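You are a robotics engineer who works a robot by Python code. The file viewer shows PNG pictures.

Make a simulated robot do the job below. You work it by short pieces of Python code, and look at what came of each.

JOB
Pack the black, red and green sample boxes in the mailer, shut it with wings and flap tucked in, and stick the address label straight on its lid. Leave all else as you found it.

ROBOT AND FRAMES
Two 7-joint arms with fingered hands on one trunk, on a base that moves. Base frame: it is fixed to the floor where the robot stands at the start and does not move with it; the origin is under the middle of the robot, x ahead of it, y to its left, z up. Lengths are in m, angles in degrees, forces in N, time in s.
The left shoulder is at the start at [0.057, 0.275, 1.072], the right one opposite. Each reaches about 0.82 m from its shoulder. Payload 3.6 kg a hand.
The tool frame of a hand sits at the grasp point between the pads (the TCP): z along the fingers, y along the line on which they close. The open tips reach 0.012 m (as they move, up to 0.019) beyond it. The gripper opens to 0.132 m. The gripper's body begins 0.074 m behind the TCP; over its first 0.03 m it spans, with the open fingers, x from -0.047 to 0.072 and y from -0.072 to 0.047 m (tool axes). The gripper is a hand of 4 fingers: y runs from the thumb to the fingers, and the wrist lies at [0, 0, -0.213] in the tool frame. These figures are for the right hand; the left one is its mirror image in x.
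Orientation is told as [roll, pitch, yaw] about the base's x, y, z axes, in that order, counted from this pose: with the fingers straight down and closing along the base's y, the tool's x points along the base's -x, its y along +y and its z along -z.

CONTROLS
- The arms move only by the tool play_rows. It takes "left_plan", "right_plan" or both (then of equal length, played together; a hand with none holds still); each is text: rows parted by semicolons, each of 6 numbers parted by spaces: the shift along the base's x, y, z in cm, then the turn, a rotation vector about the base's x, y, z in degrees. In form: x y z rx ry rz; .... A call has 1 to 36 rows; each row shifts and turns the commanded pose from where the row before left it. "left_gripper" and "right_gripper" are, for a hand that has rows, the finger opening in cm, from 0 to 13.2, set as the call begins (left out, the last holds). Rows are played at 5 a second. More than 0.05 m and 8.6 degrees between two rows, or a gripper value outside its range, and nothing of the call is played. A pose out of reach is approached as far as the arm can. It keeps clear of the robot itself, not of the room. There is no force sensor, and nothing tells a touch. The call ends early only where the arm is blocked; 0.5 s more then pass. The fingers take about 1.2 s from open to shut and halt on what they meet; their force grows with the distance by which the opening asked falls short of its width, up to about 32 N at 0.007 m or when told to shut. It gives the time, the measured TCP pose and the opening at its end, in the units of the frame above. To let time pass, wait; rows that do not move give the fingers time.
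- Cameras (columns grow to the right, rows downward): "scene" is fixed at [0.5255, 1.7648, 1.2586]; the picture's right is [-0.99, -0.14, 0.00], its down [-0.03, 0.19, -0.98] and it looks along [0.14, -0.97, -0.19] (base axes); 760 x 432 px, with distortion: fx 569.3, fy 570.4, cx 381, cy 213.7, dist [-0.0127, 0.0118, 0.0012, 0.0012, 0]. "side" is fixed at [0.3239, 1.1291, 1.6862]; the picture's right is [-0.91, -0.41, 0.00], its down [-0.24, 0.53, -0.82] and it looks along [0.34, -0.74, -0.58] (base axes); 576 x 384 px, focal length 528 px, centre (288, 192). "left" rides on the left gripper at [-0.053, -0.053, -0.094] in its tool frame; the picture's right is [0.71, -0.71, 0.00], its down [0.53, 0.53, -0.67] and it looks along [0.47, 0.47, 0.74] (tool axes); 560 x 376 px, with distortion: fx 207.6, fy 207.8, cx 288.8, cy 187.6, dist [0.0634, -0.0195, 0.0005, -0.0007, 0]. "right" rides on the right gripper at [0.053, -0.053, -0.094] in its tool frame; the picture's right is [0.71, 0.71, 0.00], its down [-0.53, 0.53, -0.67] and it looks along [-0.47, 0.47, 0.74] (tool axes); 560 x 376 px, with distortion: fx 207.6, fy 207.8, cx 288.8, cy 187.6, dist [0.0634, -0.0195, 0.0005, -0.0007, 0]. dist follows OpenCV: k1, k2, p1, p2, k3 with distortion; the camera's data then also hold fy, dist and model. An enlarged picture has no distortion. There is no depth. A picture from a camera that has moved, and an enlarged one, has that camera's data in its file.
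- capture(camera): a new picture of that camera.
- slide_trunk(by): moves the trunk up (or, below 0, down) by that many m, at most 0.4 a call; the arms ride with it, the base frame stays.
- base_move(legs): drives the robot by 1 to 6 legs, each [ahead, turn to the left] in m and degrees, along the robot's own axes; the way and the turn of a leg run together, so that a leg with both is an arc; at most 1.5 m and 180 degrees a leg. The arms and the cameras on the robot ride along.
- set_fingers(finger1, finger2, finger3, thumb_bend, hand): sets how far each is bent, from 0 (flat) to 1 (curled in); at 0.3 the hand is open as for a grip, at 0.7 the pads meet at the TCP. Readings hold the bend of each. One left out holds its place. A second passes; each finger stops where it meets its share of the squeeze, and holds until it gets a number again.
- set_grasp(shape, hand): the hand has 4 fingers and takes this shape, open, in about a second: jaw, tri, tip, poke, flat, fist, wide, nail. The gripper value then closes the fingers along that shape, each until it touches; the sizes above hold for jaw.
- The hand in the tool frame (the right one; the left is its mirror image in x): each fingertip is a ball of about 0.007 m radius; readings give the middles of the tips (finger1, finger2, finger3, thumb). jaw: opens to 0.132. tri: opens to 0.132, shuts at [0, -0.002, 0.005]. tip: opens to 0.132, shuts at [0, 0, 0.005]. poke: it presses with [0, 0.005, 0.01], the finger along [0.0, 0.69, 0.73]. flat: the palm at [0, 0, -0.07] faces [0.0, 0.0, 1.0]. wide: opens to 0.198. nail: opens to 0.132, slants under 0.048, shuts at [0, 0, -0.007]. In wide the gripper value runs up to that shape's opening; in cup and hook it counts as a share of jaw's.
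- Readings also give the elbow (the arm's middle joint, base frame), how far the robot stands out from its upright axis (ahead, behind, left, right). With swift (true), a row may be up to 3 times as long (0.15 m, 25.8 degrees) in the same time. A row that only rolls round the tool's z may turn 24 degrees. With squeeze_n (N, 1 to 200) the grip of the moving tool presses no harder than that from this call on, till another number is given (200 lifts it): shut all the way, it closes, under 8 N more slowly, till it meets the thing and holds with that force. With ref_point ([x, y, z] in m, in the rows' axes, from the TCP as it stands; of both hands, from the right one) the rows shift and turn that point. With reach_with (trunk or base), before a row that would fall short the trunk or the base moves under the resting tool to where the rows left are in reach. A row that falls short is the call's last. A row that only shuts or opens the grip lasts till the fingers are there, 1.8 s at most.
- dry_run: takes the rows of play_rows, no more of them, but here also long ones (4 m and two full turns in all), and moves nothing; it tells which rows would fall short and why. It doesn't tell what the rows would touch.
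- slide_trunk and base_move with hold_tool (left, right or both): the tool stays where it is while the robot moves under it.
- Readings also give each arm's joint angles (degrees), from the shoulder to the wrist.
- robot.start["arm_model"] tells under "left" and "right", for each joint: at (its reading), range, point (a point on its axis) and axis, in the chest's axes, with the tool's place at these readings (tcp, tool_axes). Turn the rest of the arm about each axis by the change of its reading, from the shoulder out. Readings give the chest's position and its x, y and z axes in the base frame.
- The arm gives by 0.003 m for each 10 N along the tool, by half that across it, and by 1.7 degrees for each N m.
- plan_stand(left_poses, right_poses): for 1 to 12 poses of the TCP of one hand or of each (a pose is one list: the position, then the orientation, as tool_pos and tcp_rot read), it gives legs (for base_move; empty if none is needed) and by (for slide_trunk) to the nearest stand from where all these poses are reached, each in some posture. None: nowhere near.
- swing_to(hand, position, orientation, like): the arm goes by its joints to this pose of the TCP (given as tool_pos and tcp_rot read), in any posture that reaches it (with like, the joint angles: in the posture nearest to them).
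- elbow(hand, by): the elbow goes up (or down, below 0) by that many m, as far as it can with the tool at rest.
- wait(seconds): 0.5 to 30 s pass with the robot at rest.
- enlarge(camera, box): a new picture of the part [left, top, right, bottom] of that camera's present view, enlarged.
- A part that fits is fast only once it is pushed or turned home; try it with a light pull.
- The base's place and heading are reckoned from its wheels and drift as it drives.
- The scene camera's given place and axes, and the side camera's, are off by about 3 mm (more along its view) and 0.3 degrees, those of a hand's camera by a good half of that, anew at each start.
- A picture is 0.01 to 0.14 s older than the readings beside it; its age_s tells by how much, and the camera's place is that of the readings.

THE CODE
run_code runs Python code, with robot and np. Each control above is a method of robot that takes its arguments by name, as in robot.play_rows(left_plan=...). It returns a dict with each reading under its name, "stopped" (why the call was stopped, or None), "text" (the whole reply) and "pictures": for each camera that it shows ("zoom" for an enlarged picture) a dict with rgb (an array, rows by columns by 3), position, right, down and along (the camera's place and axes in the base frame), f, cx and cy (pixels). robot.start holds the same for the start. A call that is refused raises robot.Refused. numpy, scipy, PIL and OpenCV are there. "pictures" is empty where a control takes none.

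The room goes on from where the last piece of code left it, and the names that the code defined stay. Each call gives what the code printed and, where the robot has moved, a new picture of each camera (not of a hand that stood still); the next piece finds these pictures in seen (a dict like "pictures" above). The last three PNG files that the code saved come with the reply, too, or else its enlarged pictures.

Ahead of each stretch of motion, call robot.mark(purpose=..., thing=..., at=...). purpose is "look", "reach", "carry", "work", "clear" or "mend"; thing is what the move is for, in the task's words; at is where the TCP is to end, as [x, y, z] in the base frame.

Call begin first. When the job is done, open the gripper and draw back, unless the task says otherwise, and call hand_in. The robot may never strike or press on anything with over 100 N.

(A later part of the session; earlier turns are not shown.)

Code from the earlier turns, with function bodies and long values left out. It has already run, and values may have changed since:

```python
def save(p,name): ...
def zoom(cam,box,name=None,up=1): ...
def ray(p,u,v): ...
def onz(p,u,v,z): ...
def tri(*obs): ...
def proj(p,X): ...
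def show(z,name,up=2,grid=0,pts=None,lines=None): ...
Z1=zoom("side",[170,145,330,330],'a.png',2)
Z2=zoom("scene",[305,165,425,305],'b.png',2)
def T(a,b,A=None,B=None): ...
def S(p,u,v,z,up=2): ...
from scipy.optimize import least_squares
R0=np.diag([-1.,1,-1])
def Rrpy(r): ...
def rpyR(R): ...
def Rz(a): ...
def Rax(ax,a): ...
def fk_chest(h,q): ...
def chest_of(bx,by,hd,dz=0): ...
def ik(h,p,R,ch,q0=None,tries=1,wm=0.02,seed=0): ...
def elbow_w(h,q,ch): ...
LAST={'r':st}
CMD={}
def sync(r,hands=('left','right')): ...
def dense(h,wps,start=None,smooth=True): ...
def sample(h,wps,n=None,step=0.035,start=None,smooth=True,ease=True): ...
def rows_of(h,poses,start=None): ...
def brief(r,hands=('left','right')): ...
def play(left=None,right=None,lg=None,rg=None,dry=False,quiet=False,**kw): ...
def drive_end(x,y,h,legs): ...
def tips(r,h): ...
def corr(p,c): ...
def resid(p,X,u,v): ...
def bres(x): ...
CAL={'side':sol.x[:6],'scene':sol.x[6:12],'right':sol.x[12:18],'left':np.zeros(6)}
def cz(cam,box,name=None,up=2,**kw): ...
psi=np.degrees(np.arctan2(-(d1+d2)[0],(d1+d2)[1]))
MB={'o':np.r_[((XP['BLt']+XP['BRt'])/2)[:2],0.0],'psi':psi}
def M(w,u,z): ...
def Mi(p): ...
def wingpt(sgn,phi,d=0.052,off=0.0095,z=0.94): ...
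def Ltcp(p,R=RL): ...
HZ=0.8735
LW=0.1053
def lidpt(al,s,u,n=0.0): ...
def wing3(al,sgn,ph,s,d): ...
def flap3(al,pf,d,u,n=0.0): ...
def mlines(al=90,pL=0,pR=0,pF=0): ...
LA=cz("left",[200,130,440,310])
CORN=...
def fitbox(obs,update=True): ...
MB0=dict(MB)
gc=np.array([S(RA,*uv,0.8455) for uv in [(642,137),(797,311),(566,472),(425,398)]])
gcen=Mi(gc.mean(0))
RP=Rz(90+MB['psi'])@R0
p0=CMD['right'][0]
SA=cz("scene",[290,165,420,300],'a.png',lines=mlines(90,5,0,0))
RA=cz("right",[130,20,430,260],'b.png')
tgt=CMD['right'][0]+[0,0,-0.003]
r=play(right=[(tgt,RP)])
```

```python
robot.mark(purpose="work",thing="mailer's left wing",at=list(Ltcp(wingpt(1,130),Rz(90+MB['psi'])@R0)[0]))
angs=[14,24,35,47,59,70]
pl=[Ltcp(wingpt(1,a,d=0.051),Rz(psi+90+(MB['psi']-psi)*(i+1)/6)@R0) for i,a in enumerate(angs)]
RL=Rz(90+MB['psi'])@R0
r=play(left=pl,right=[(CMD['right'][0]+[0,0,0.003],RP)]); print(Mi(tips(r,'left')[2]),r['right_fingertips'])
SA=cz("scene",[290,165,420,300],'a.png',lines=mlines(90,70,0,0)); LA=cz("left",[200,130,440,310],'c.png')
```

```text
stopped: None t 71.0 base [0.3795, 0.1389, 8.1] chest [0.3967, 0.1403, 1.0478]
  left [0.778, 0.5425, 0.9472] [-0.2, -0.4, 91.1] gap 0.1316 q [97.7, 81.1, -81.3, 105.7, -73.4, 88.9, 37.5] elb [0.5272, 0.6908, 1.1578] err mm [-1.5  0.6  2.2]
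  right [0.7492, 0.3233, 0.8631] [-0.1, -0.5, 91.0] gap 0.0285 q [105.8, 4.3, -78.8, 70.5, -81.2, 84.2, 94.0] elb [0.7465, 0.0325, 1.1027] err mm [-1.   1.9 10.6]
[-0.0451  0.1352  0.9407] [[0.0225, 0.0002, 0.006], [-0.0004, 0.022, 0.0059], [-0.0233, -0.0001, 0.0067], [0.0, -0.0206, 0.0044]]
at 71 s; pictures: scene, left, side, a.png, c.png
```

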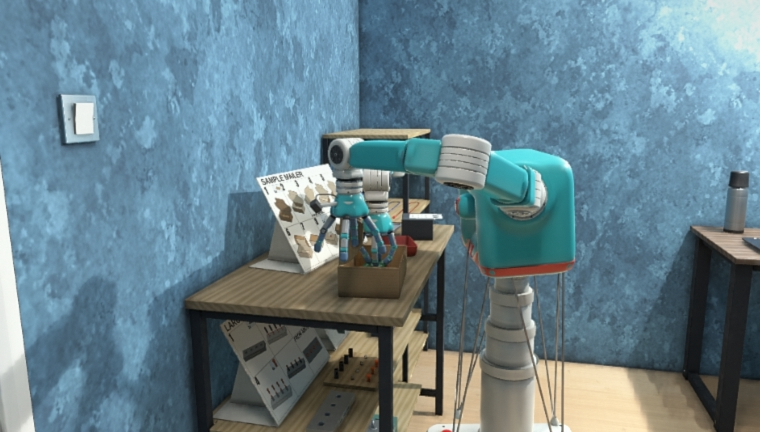

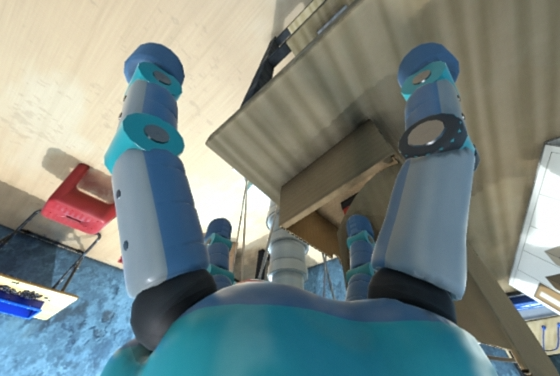

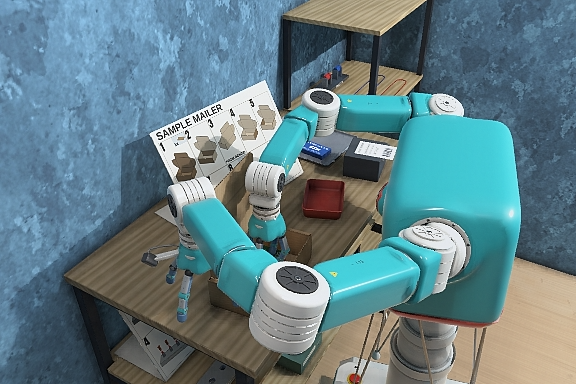

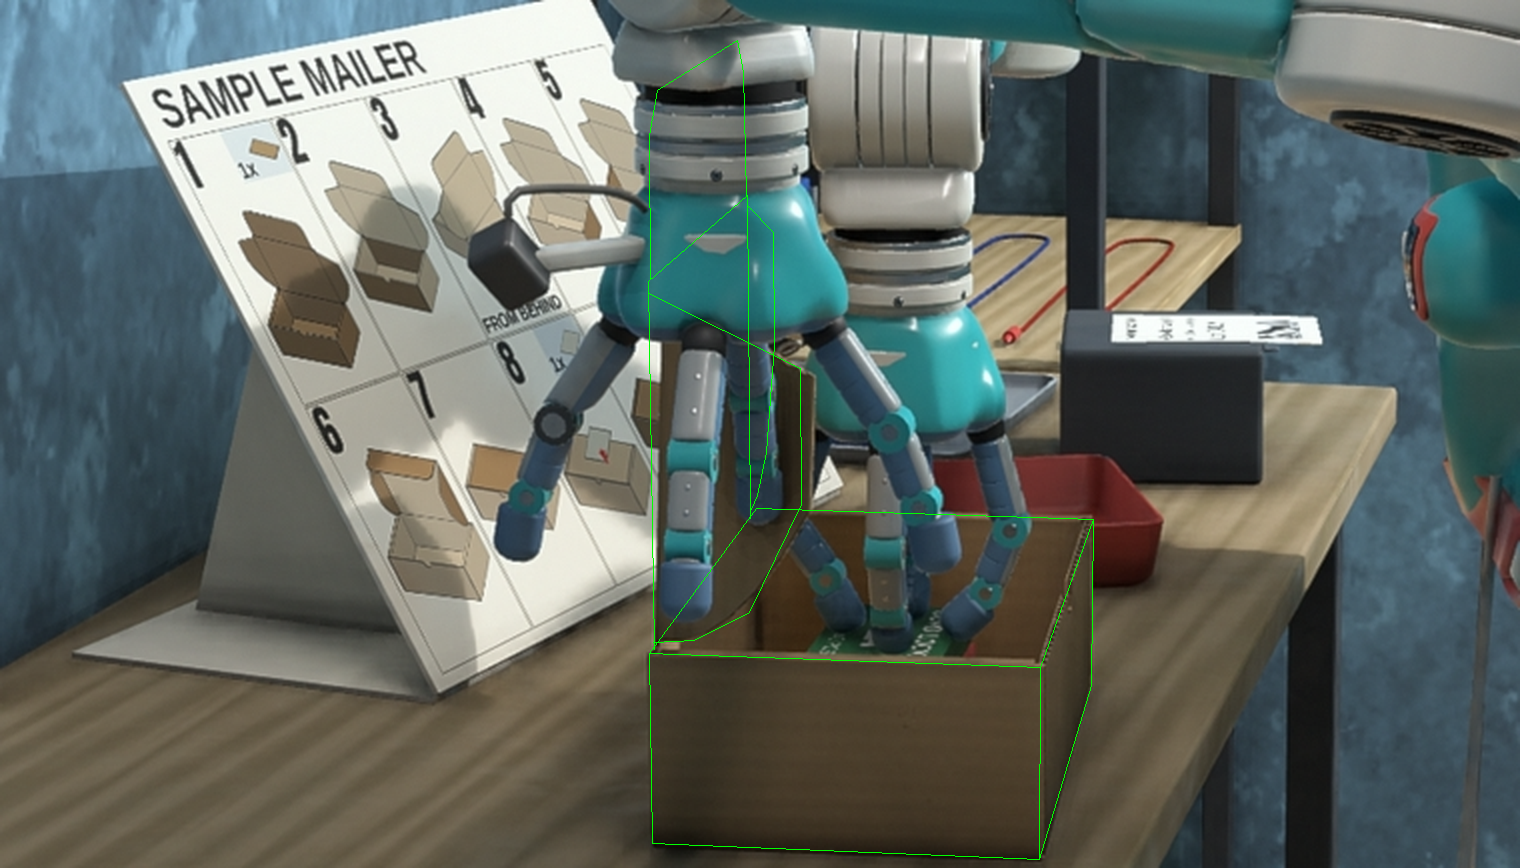

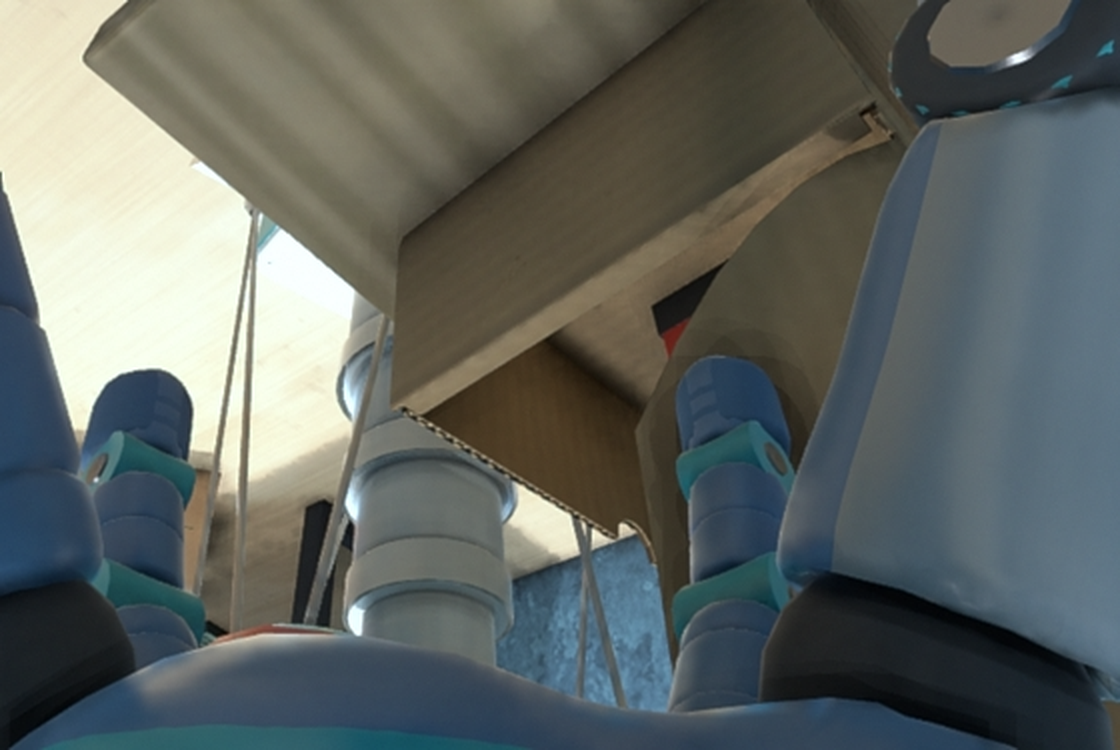

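```python
pl=[Ltcp(wingpt(1,a,d=0.051),RL) for a in (82,95,108,120,129,135,137)]
r=play(left=pl); print(Mi(tips(r,'left')[2]),r['left_fingertips'])
SA=cz("scene",[290,165,420,300],'a.png',lines=mlines(90,132,0,0)); RA=cz("right",[0,100,360,340],'b.png',lines=mlines(90,132,0,0)[3:4])
```

```text
stopped: None t 73.6 base [0.3795, 0.1389, 8.1] chest [0.3979, 0.1395, 1.0494]
  left [0.7828, 0.4833, 0.947] [-0.2, -0.3, 90.8] gap 0.1314 q [99.6, 74.3, -81.1, 107.9, -73.1, 88.0, 46.4] elb [0.5602, 0.671, 1.1631] err mm [-0.6 -1.5  2. ]
[-0.0406  0.0731  0.9408] [[-0.0733, -0.0001, 0.0049], [-0.0005, 0.0733, 0.0047], [0.0729, -0.0004, 0.0058], [-0.0006, -0.0724, 0.0044]]
at 74 s; pictures: scene, left, side, a.png, b.png
```

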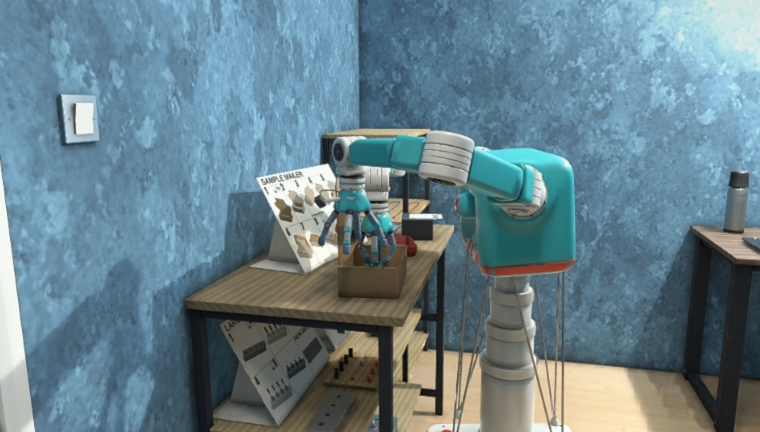

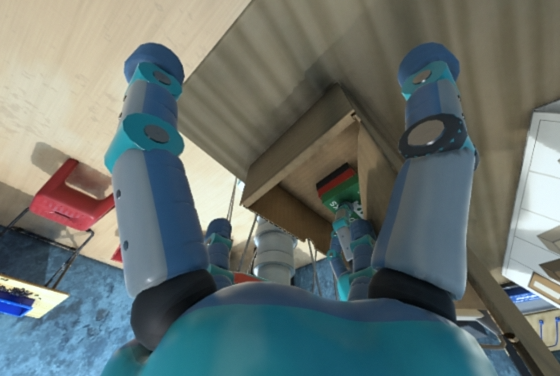

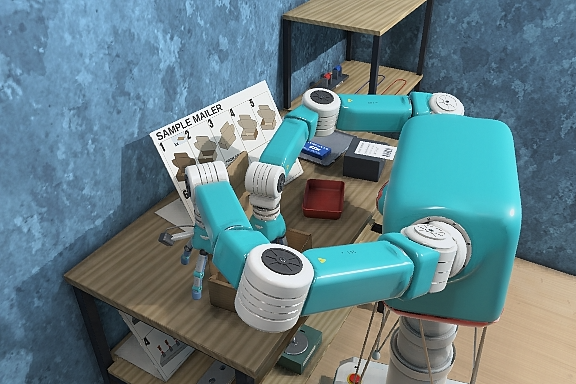

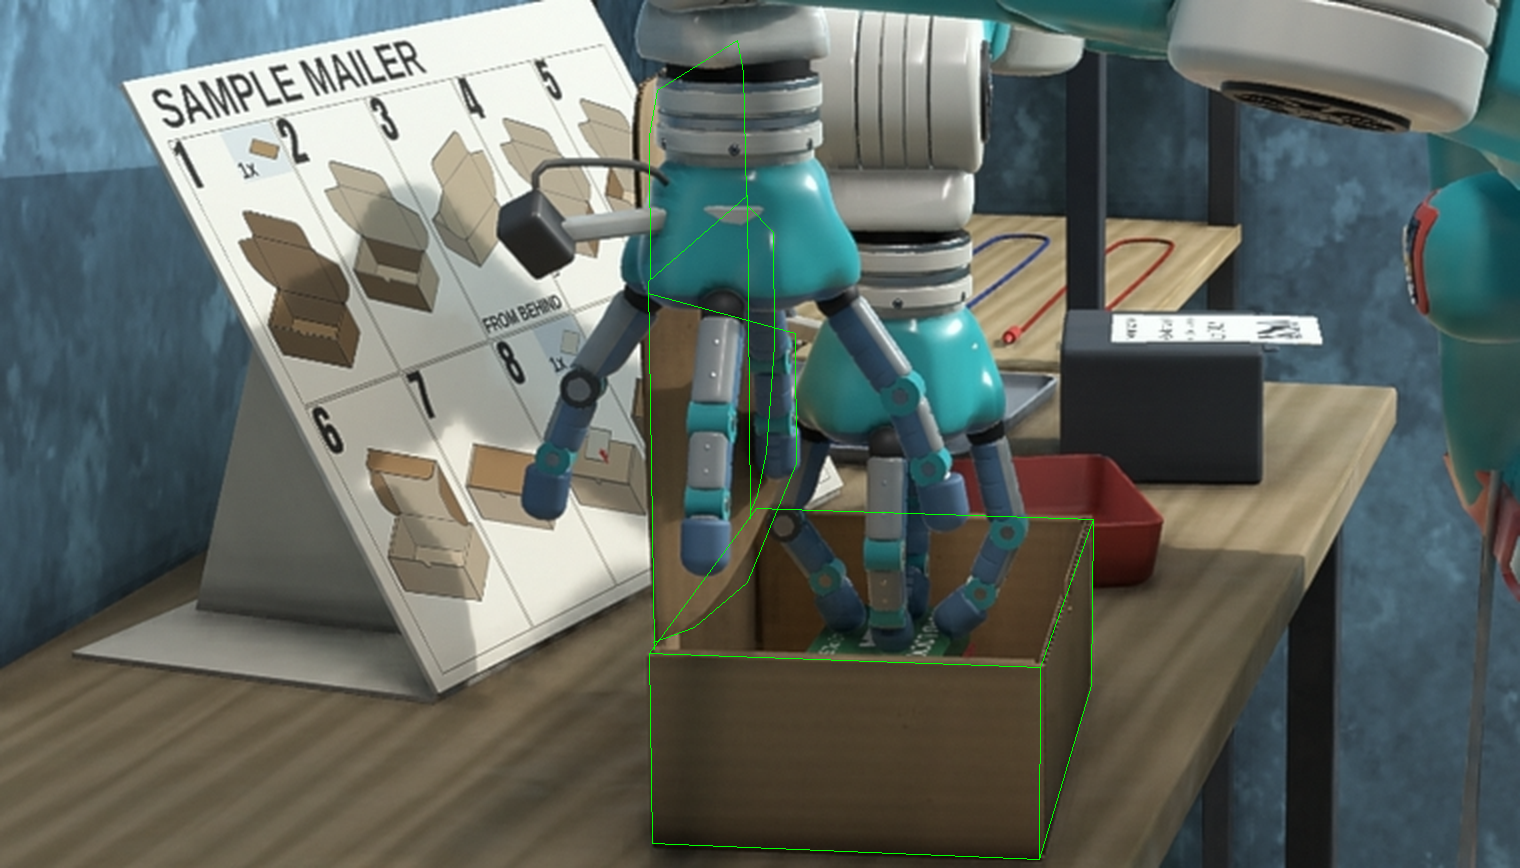

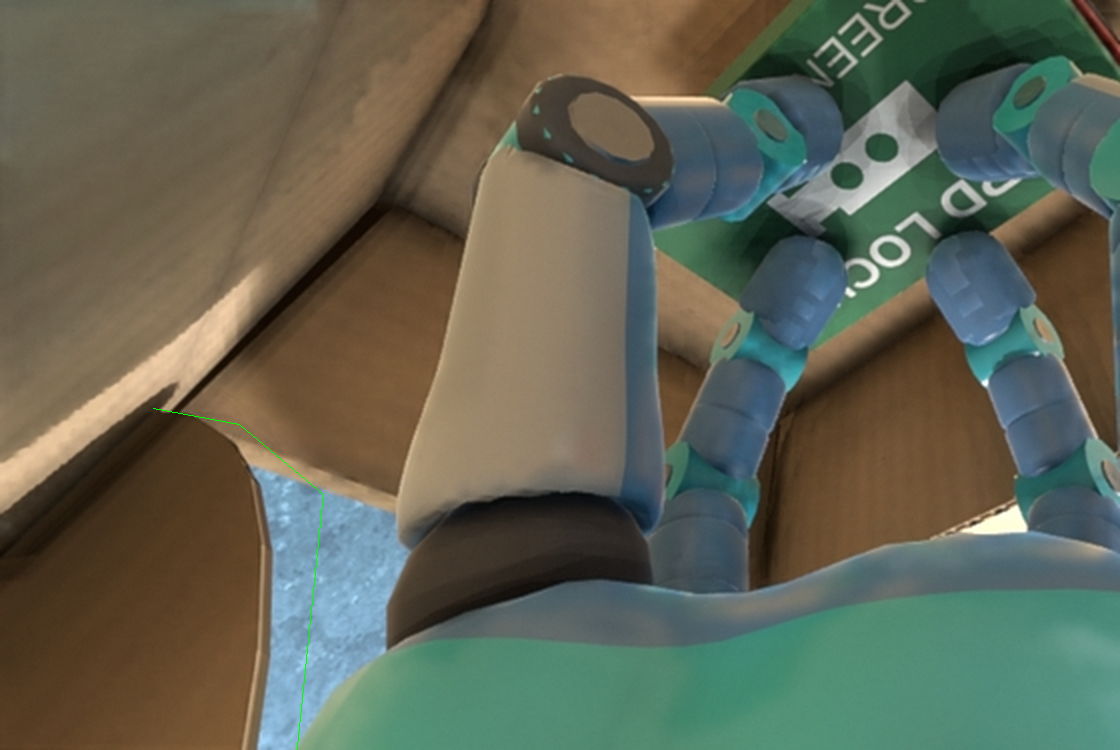

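```python
robot.mark(purpose="clear",thing="mailer's left wing",at=list(Ltcp(M(-0.055,0.125,0.94),RL)[0]))
pl=[Ltcp(wingpt(1,a,d=0.051),RL) for a in (130,117,103)]+[Ltcp(M(-0.054,0.117,0.94),RL),Ltcp(M(-0.058,0.125,0.94),RL)]
r=play(left=pl); print(Mi(tips(r,'left')[2]),r['left_fingertips'])
SA=cz("scene",[290,165,420,300],'a.png',lines=mlines(90,100,0,0)); RA=cz("right",[0,100,360,340],'b.png',lines=[mlines(90,a,0,0)[3] for a in (90,110,130)])
LA=cz("left",[200,60,440,300],'c.png',lines=[mlines(90,a,0,0)[3] for a in (90,110,130)]+mlines()[:2])
```

```text
stopped: None t 75.1 base [0.3795, 0.1389, 8.1] chest [0.398, 0.1395, 1.0494]
  left [0.7633, 0.5352, 0.9463] [-0.3, -0.3, 90.8] gap 0.1318 q [96.8, 82.7, -80.6, 109.8, -73.4, 88.2, 39.6] elb [0.5207, 0.6935, 1.1569] err mm [-1.5 -0.1  1.3]
[-0.0597  0.126   0.9409] [[-0.0733, -0.0001, 0.0049], [-0.0005, 0.0733, 0.0047], [0.0722, 0.0001, 0.005], [-0.0006, -0.0724, 0.0044]]
at 75 s; pictures: scene, left, side, a.png, b.png, c.png
```

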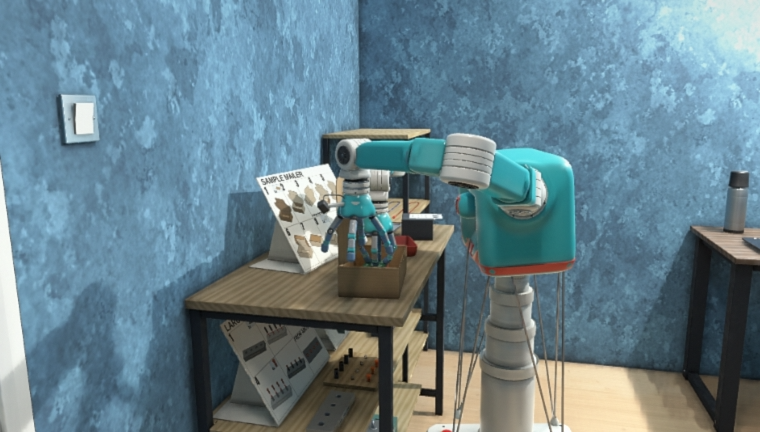

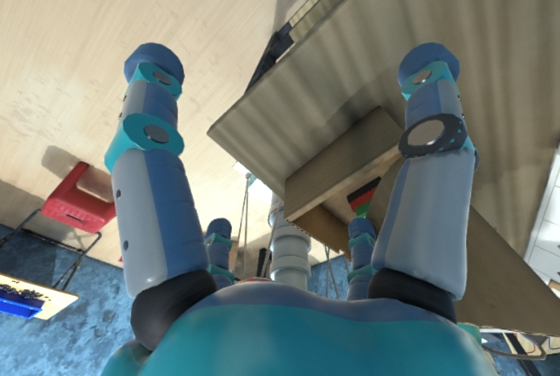

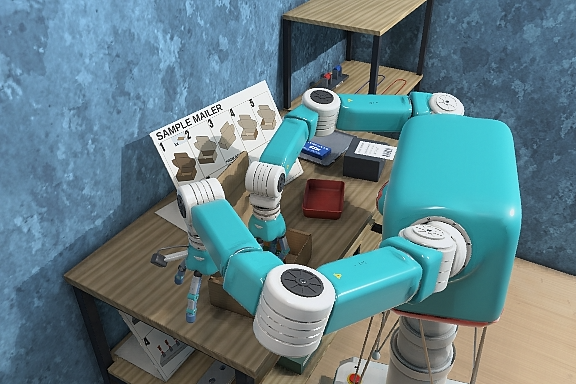

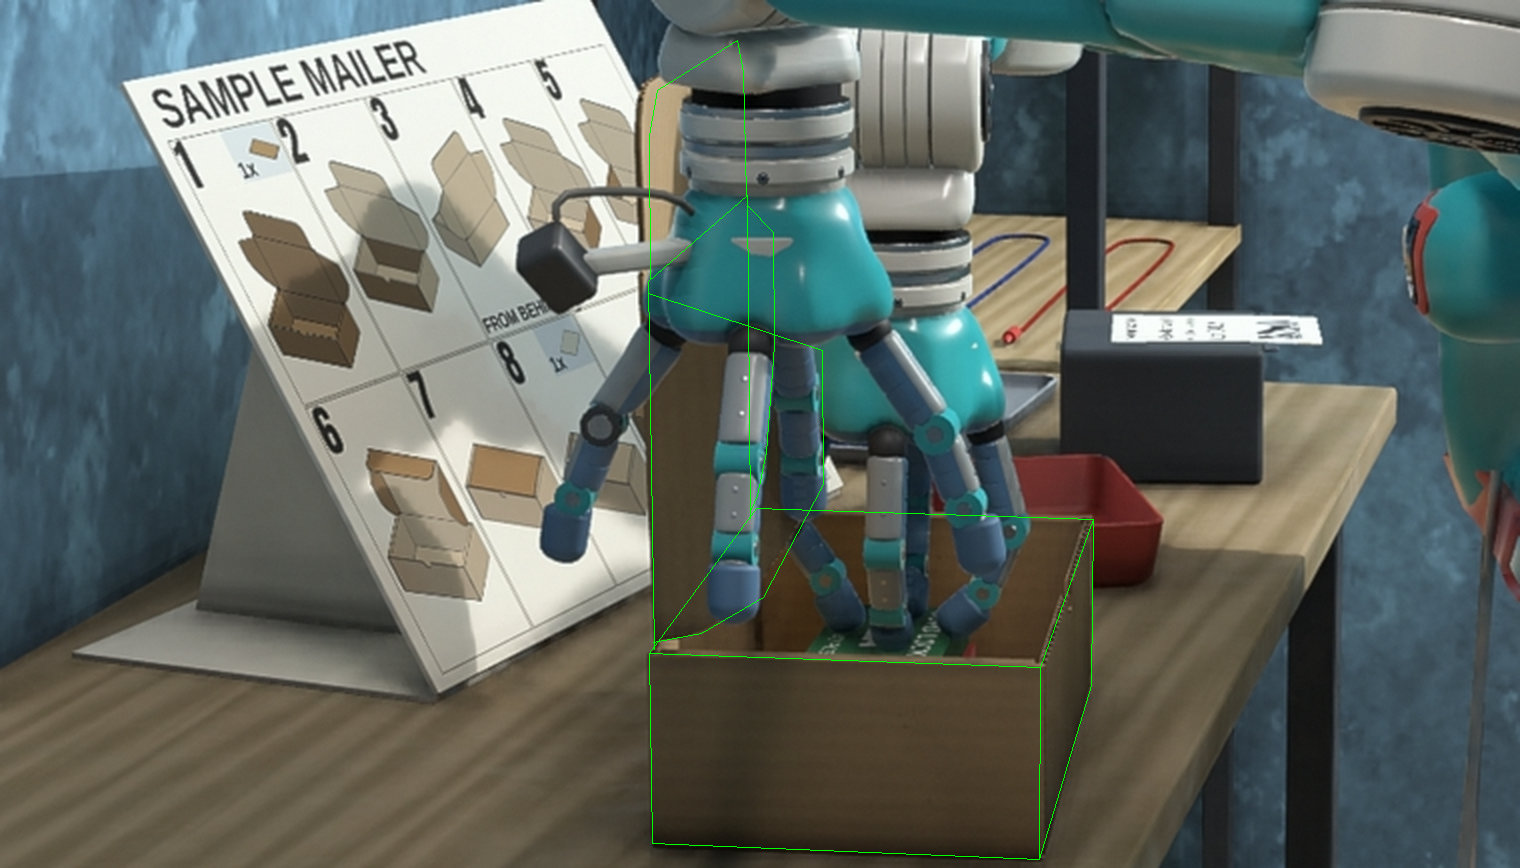

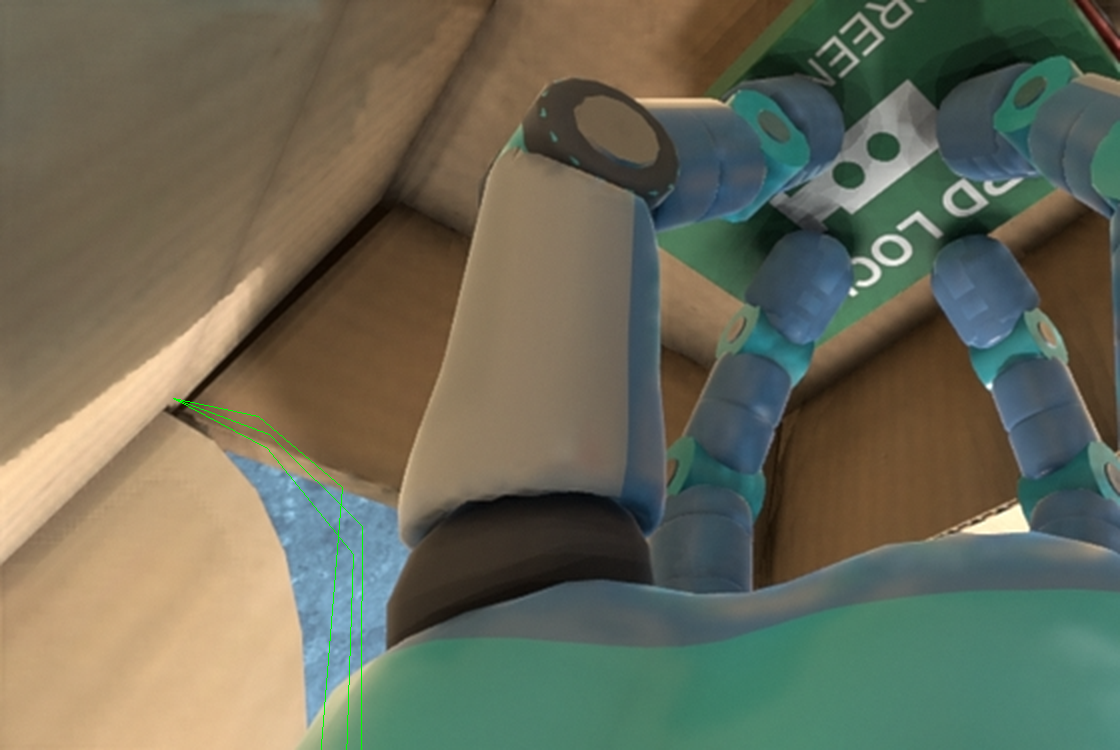

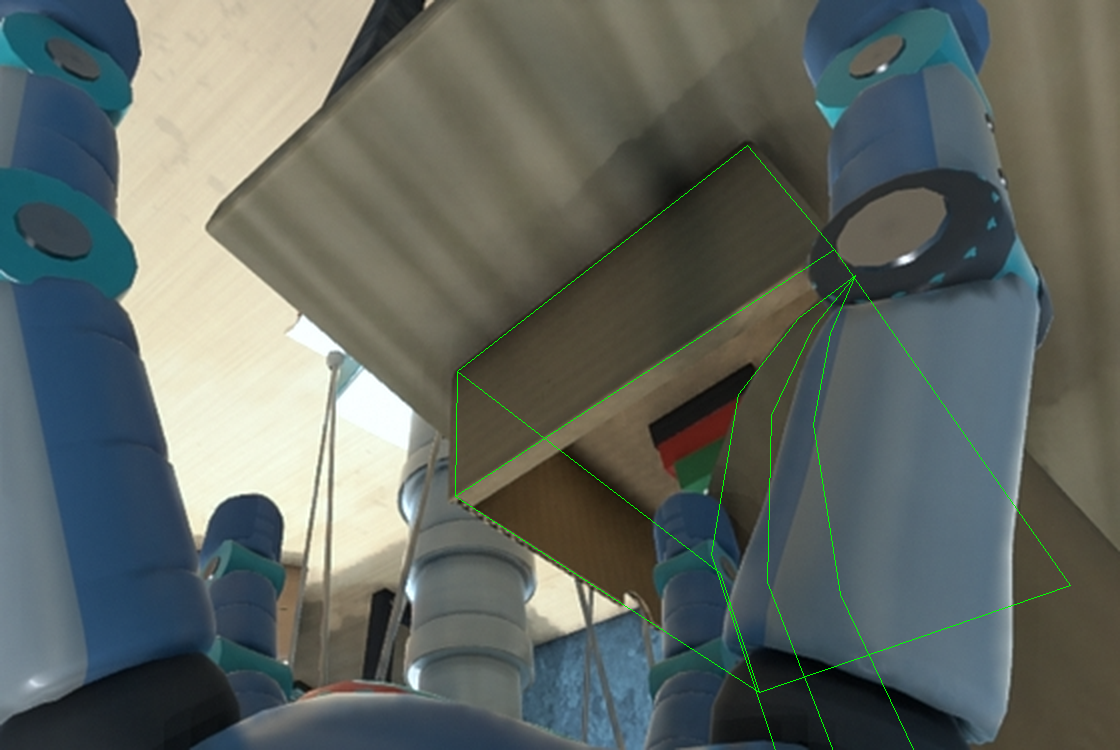

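```python
LA=cz("left",[320,170,400,270],'a.png',lines=[mlines(91.5,a,0,0)[3] for a in (70,80,90)])
SA=cz("scene",[325,195,385,275],'b.png')
SD=cz("side",[200,190,296,300],'c.png')
```

```text
at 75 s; pictures: a.png, b.png, c.png
```

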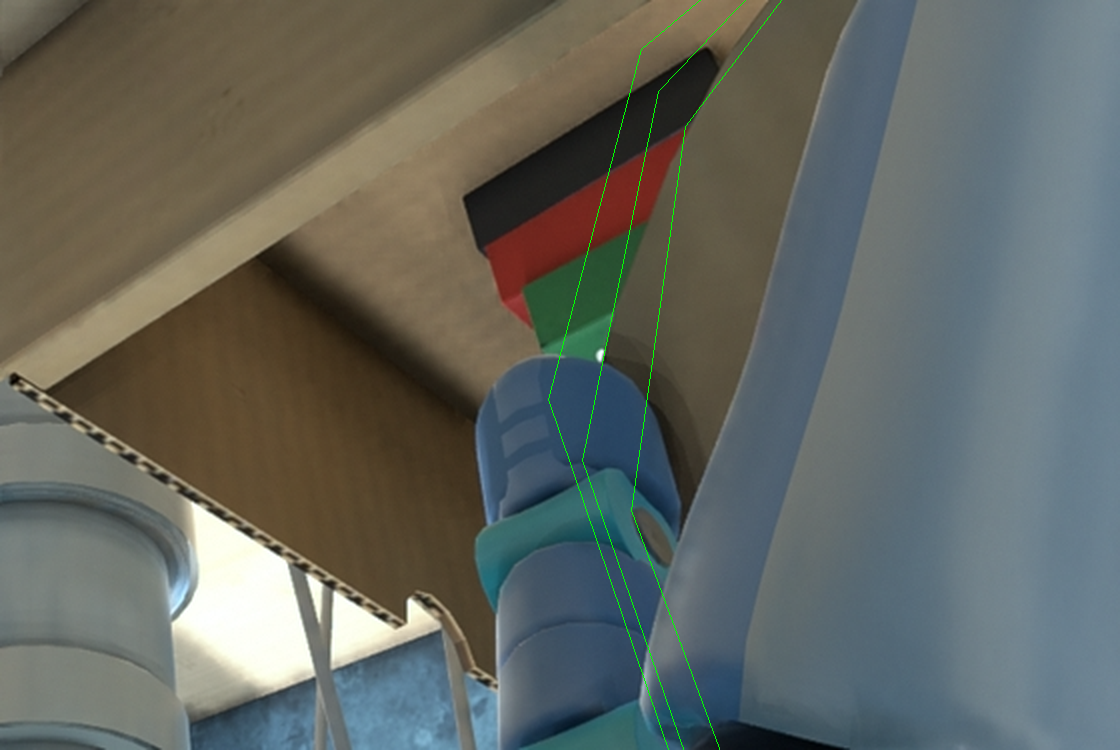

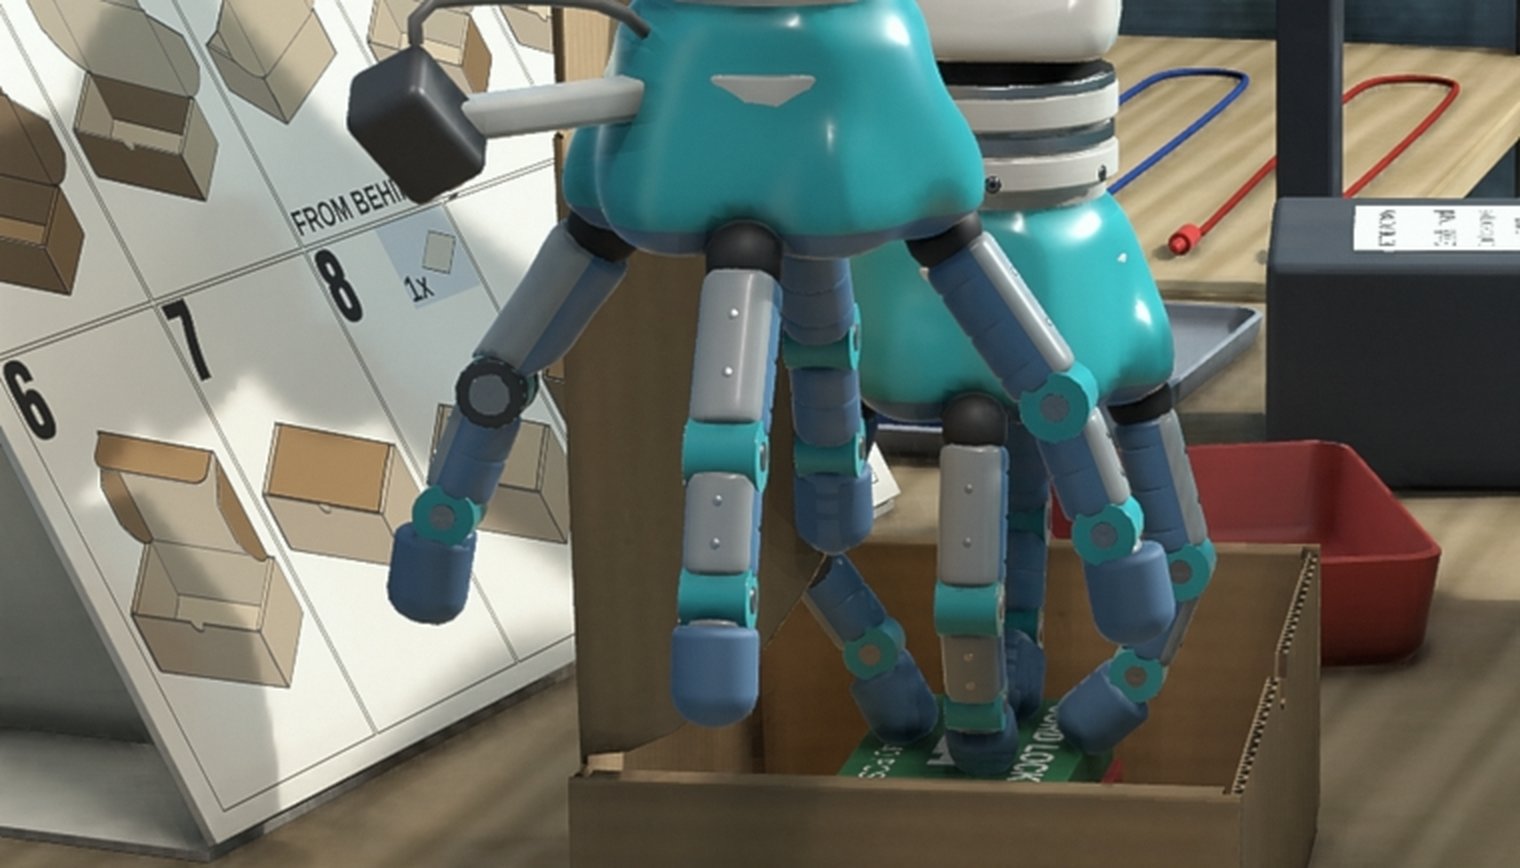

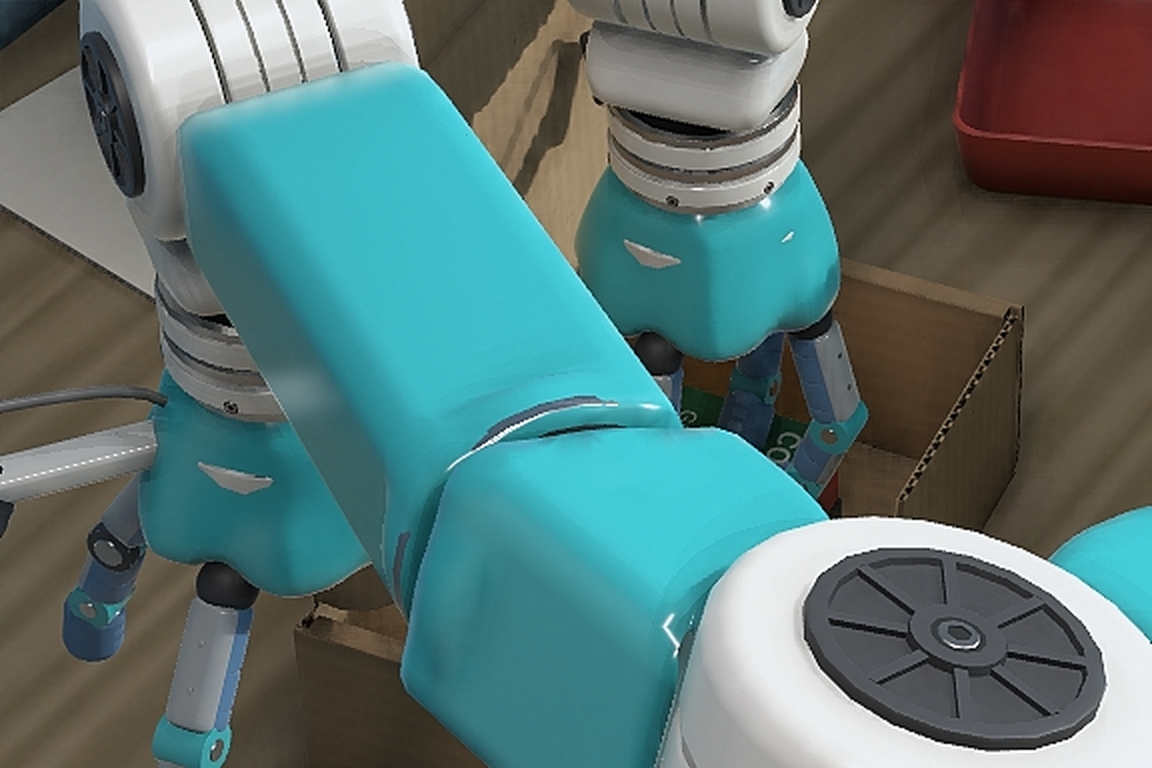

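```python
pl=[Ltcp(M(-0.056,0.138,0.94),RL),Ltcp(M(-0.056,0.152,0.94),RL),Ltcp(M(-0.058,0.160,0.94),RL)]
robot.mark(purpose="clear",thing="mailer's left wing",at=list(pl[-1][0]))
r=play(left=pl); print(Mi(tips(r,'left')[2]))
LA=cz("left",[260,130,420,290],'a.png',lines=[mlines(91.5,a,0,0)[3] for a in (50,60,70,80,90)])
SA=cz("scene",[325,195,385,275],'b.png')
```

```text
stopped: None t 76.2 base [0.3795, 0.1389, 8.1] chest [0.3981, 0.1395, 1.0494]
  left [0.7634, 0.5706, 0.9457] [-0.2, -0.3, 90.8] gap 0.1318 q [95.1, 85.8, -80.4, 106.6, -73.8, 88.8, 33.1] elb [0.5037, 0.7006, 1.1569] err mm [-0.9  0.3  0.7]
[-0.0592  0.1606  0.9406]
at 76 s; pictures: scene, left, side, a.png, b.png
```

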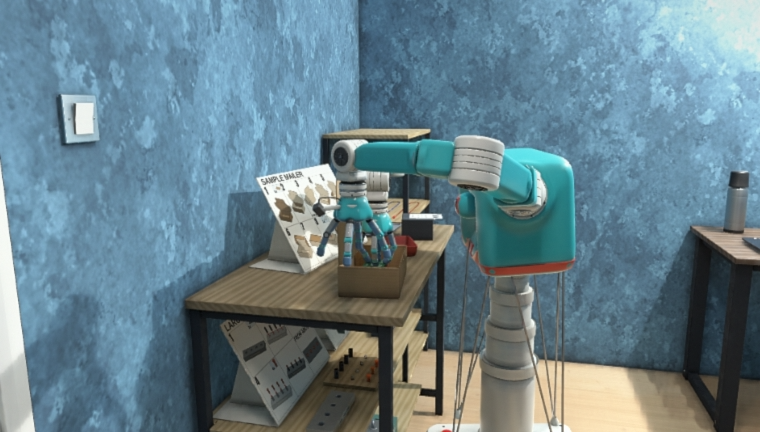

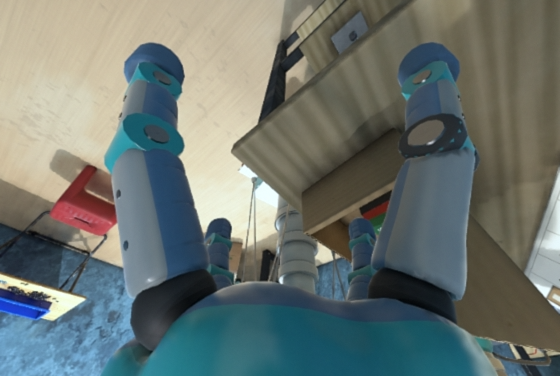

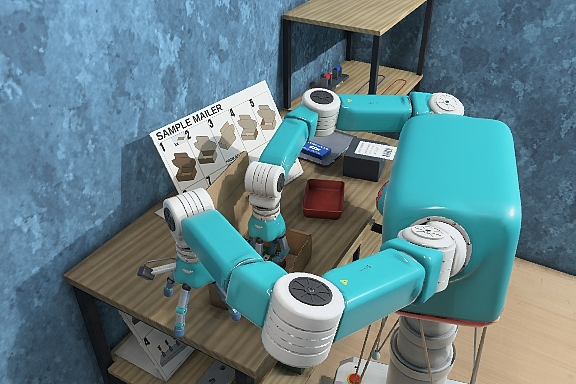

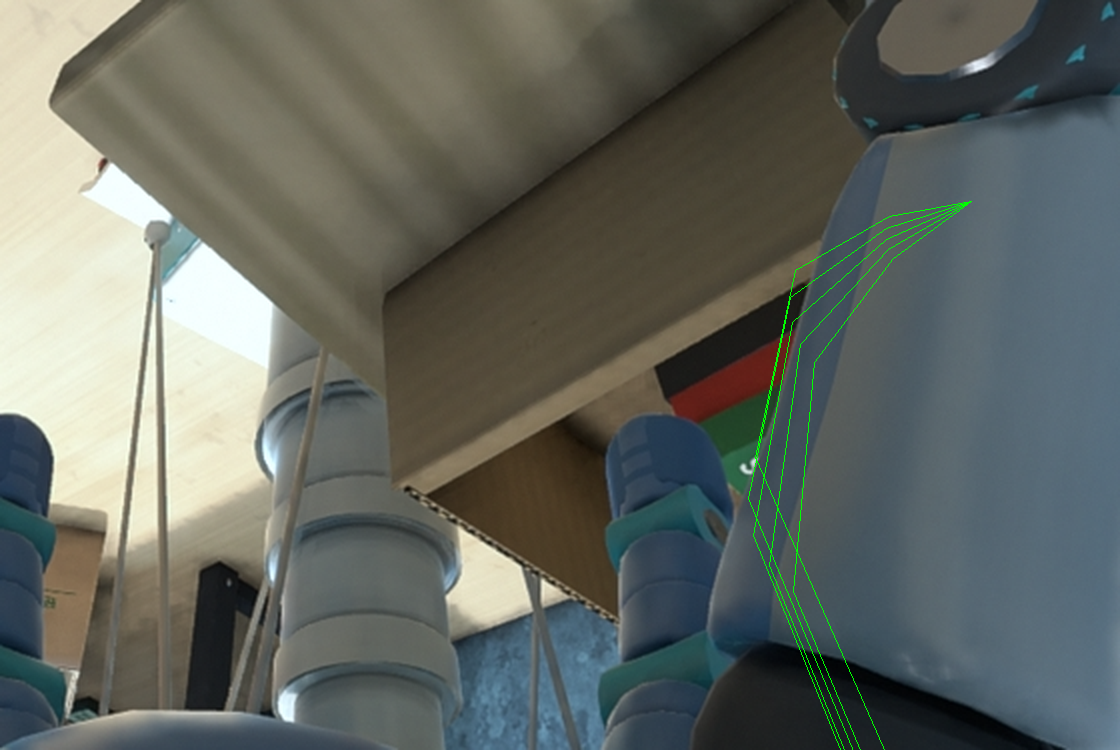

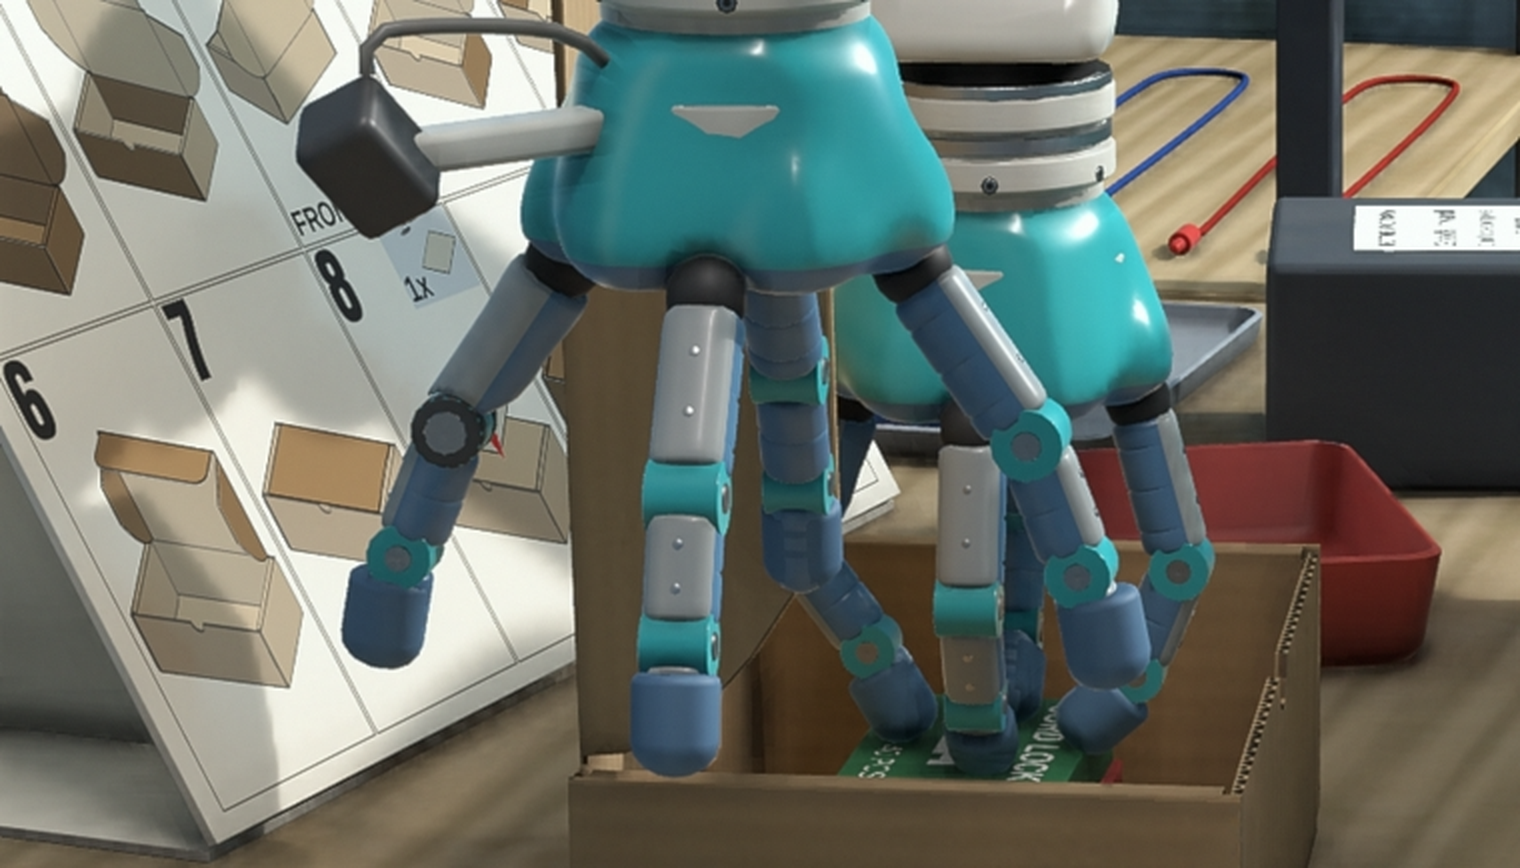

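```python
Z1c=corr(Z1,CAL['side']); Z2c=corr(Z2,CAL['scene'])
def onplane(p,u,v,P0,n):
    o,d=ray(p,(u+.5)/2-.5,(v+.5)/2-.5); return o+d*((P0-o)@n)/(d@n)
MBn=dict(MB); MB.update(MB0)
n0=Rz(MB['psi'])@np.array([1.,0,0])
for uv in [(385,527),(370,538),(355,541),(335,540),(315,531),(291,513),(279,434),(359,324)]:
    q=Mi(onplane(Z1c,*uv,M(0,0,0),n0)); print(uv,round(q[2]-HZ,4),round(q[1]-LW,4))
MB.update(MBn)
RA=cz("right",[20,200,200,350],'b.png',lines=[mlines(91.5,a,0,0)[3] for a in (50,70,90)])
show(SA,'a.png',lines=[mlines(91.5,a,0,0)[3] for a in (50,60,70,80,90)])
SD=cz("side",[190,200,286,300],'c.png',lines=[mlines(91.5,a,0,0)[3] for a in (50,70,90)])
```

```text
(385, 527) 0.0013 0.0
(370, 538) 0.0037 0.0125
(355, 541) 0.0112 0.024
(335, 540) 0.024 0.0384
(315, 531) 0.0413 0.0516
(291, 513) 0.0655 0.0661
(279, 434) 0.1169 0.0661
(359, 324) 0.1393 0.0013
at 76 s; pictures: b.png, a.png, c.png
```

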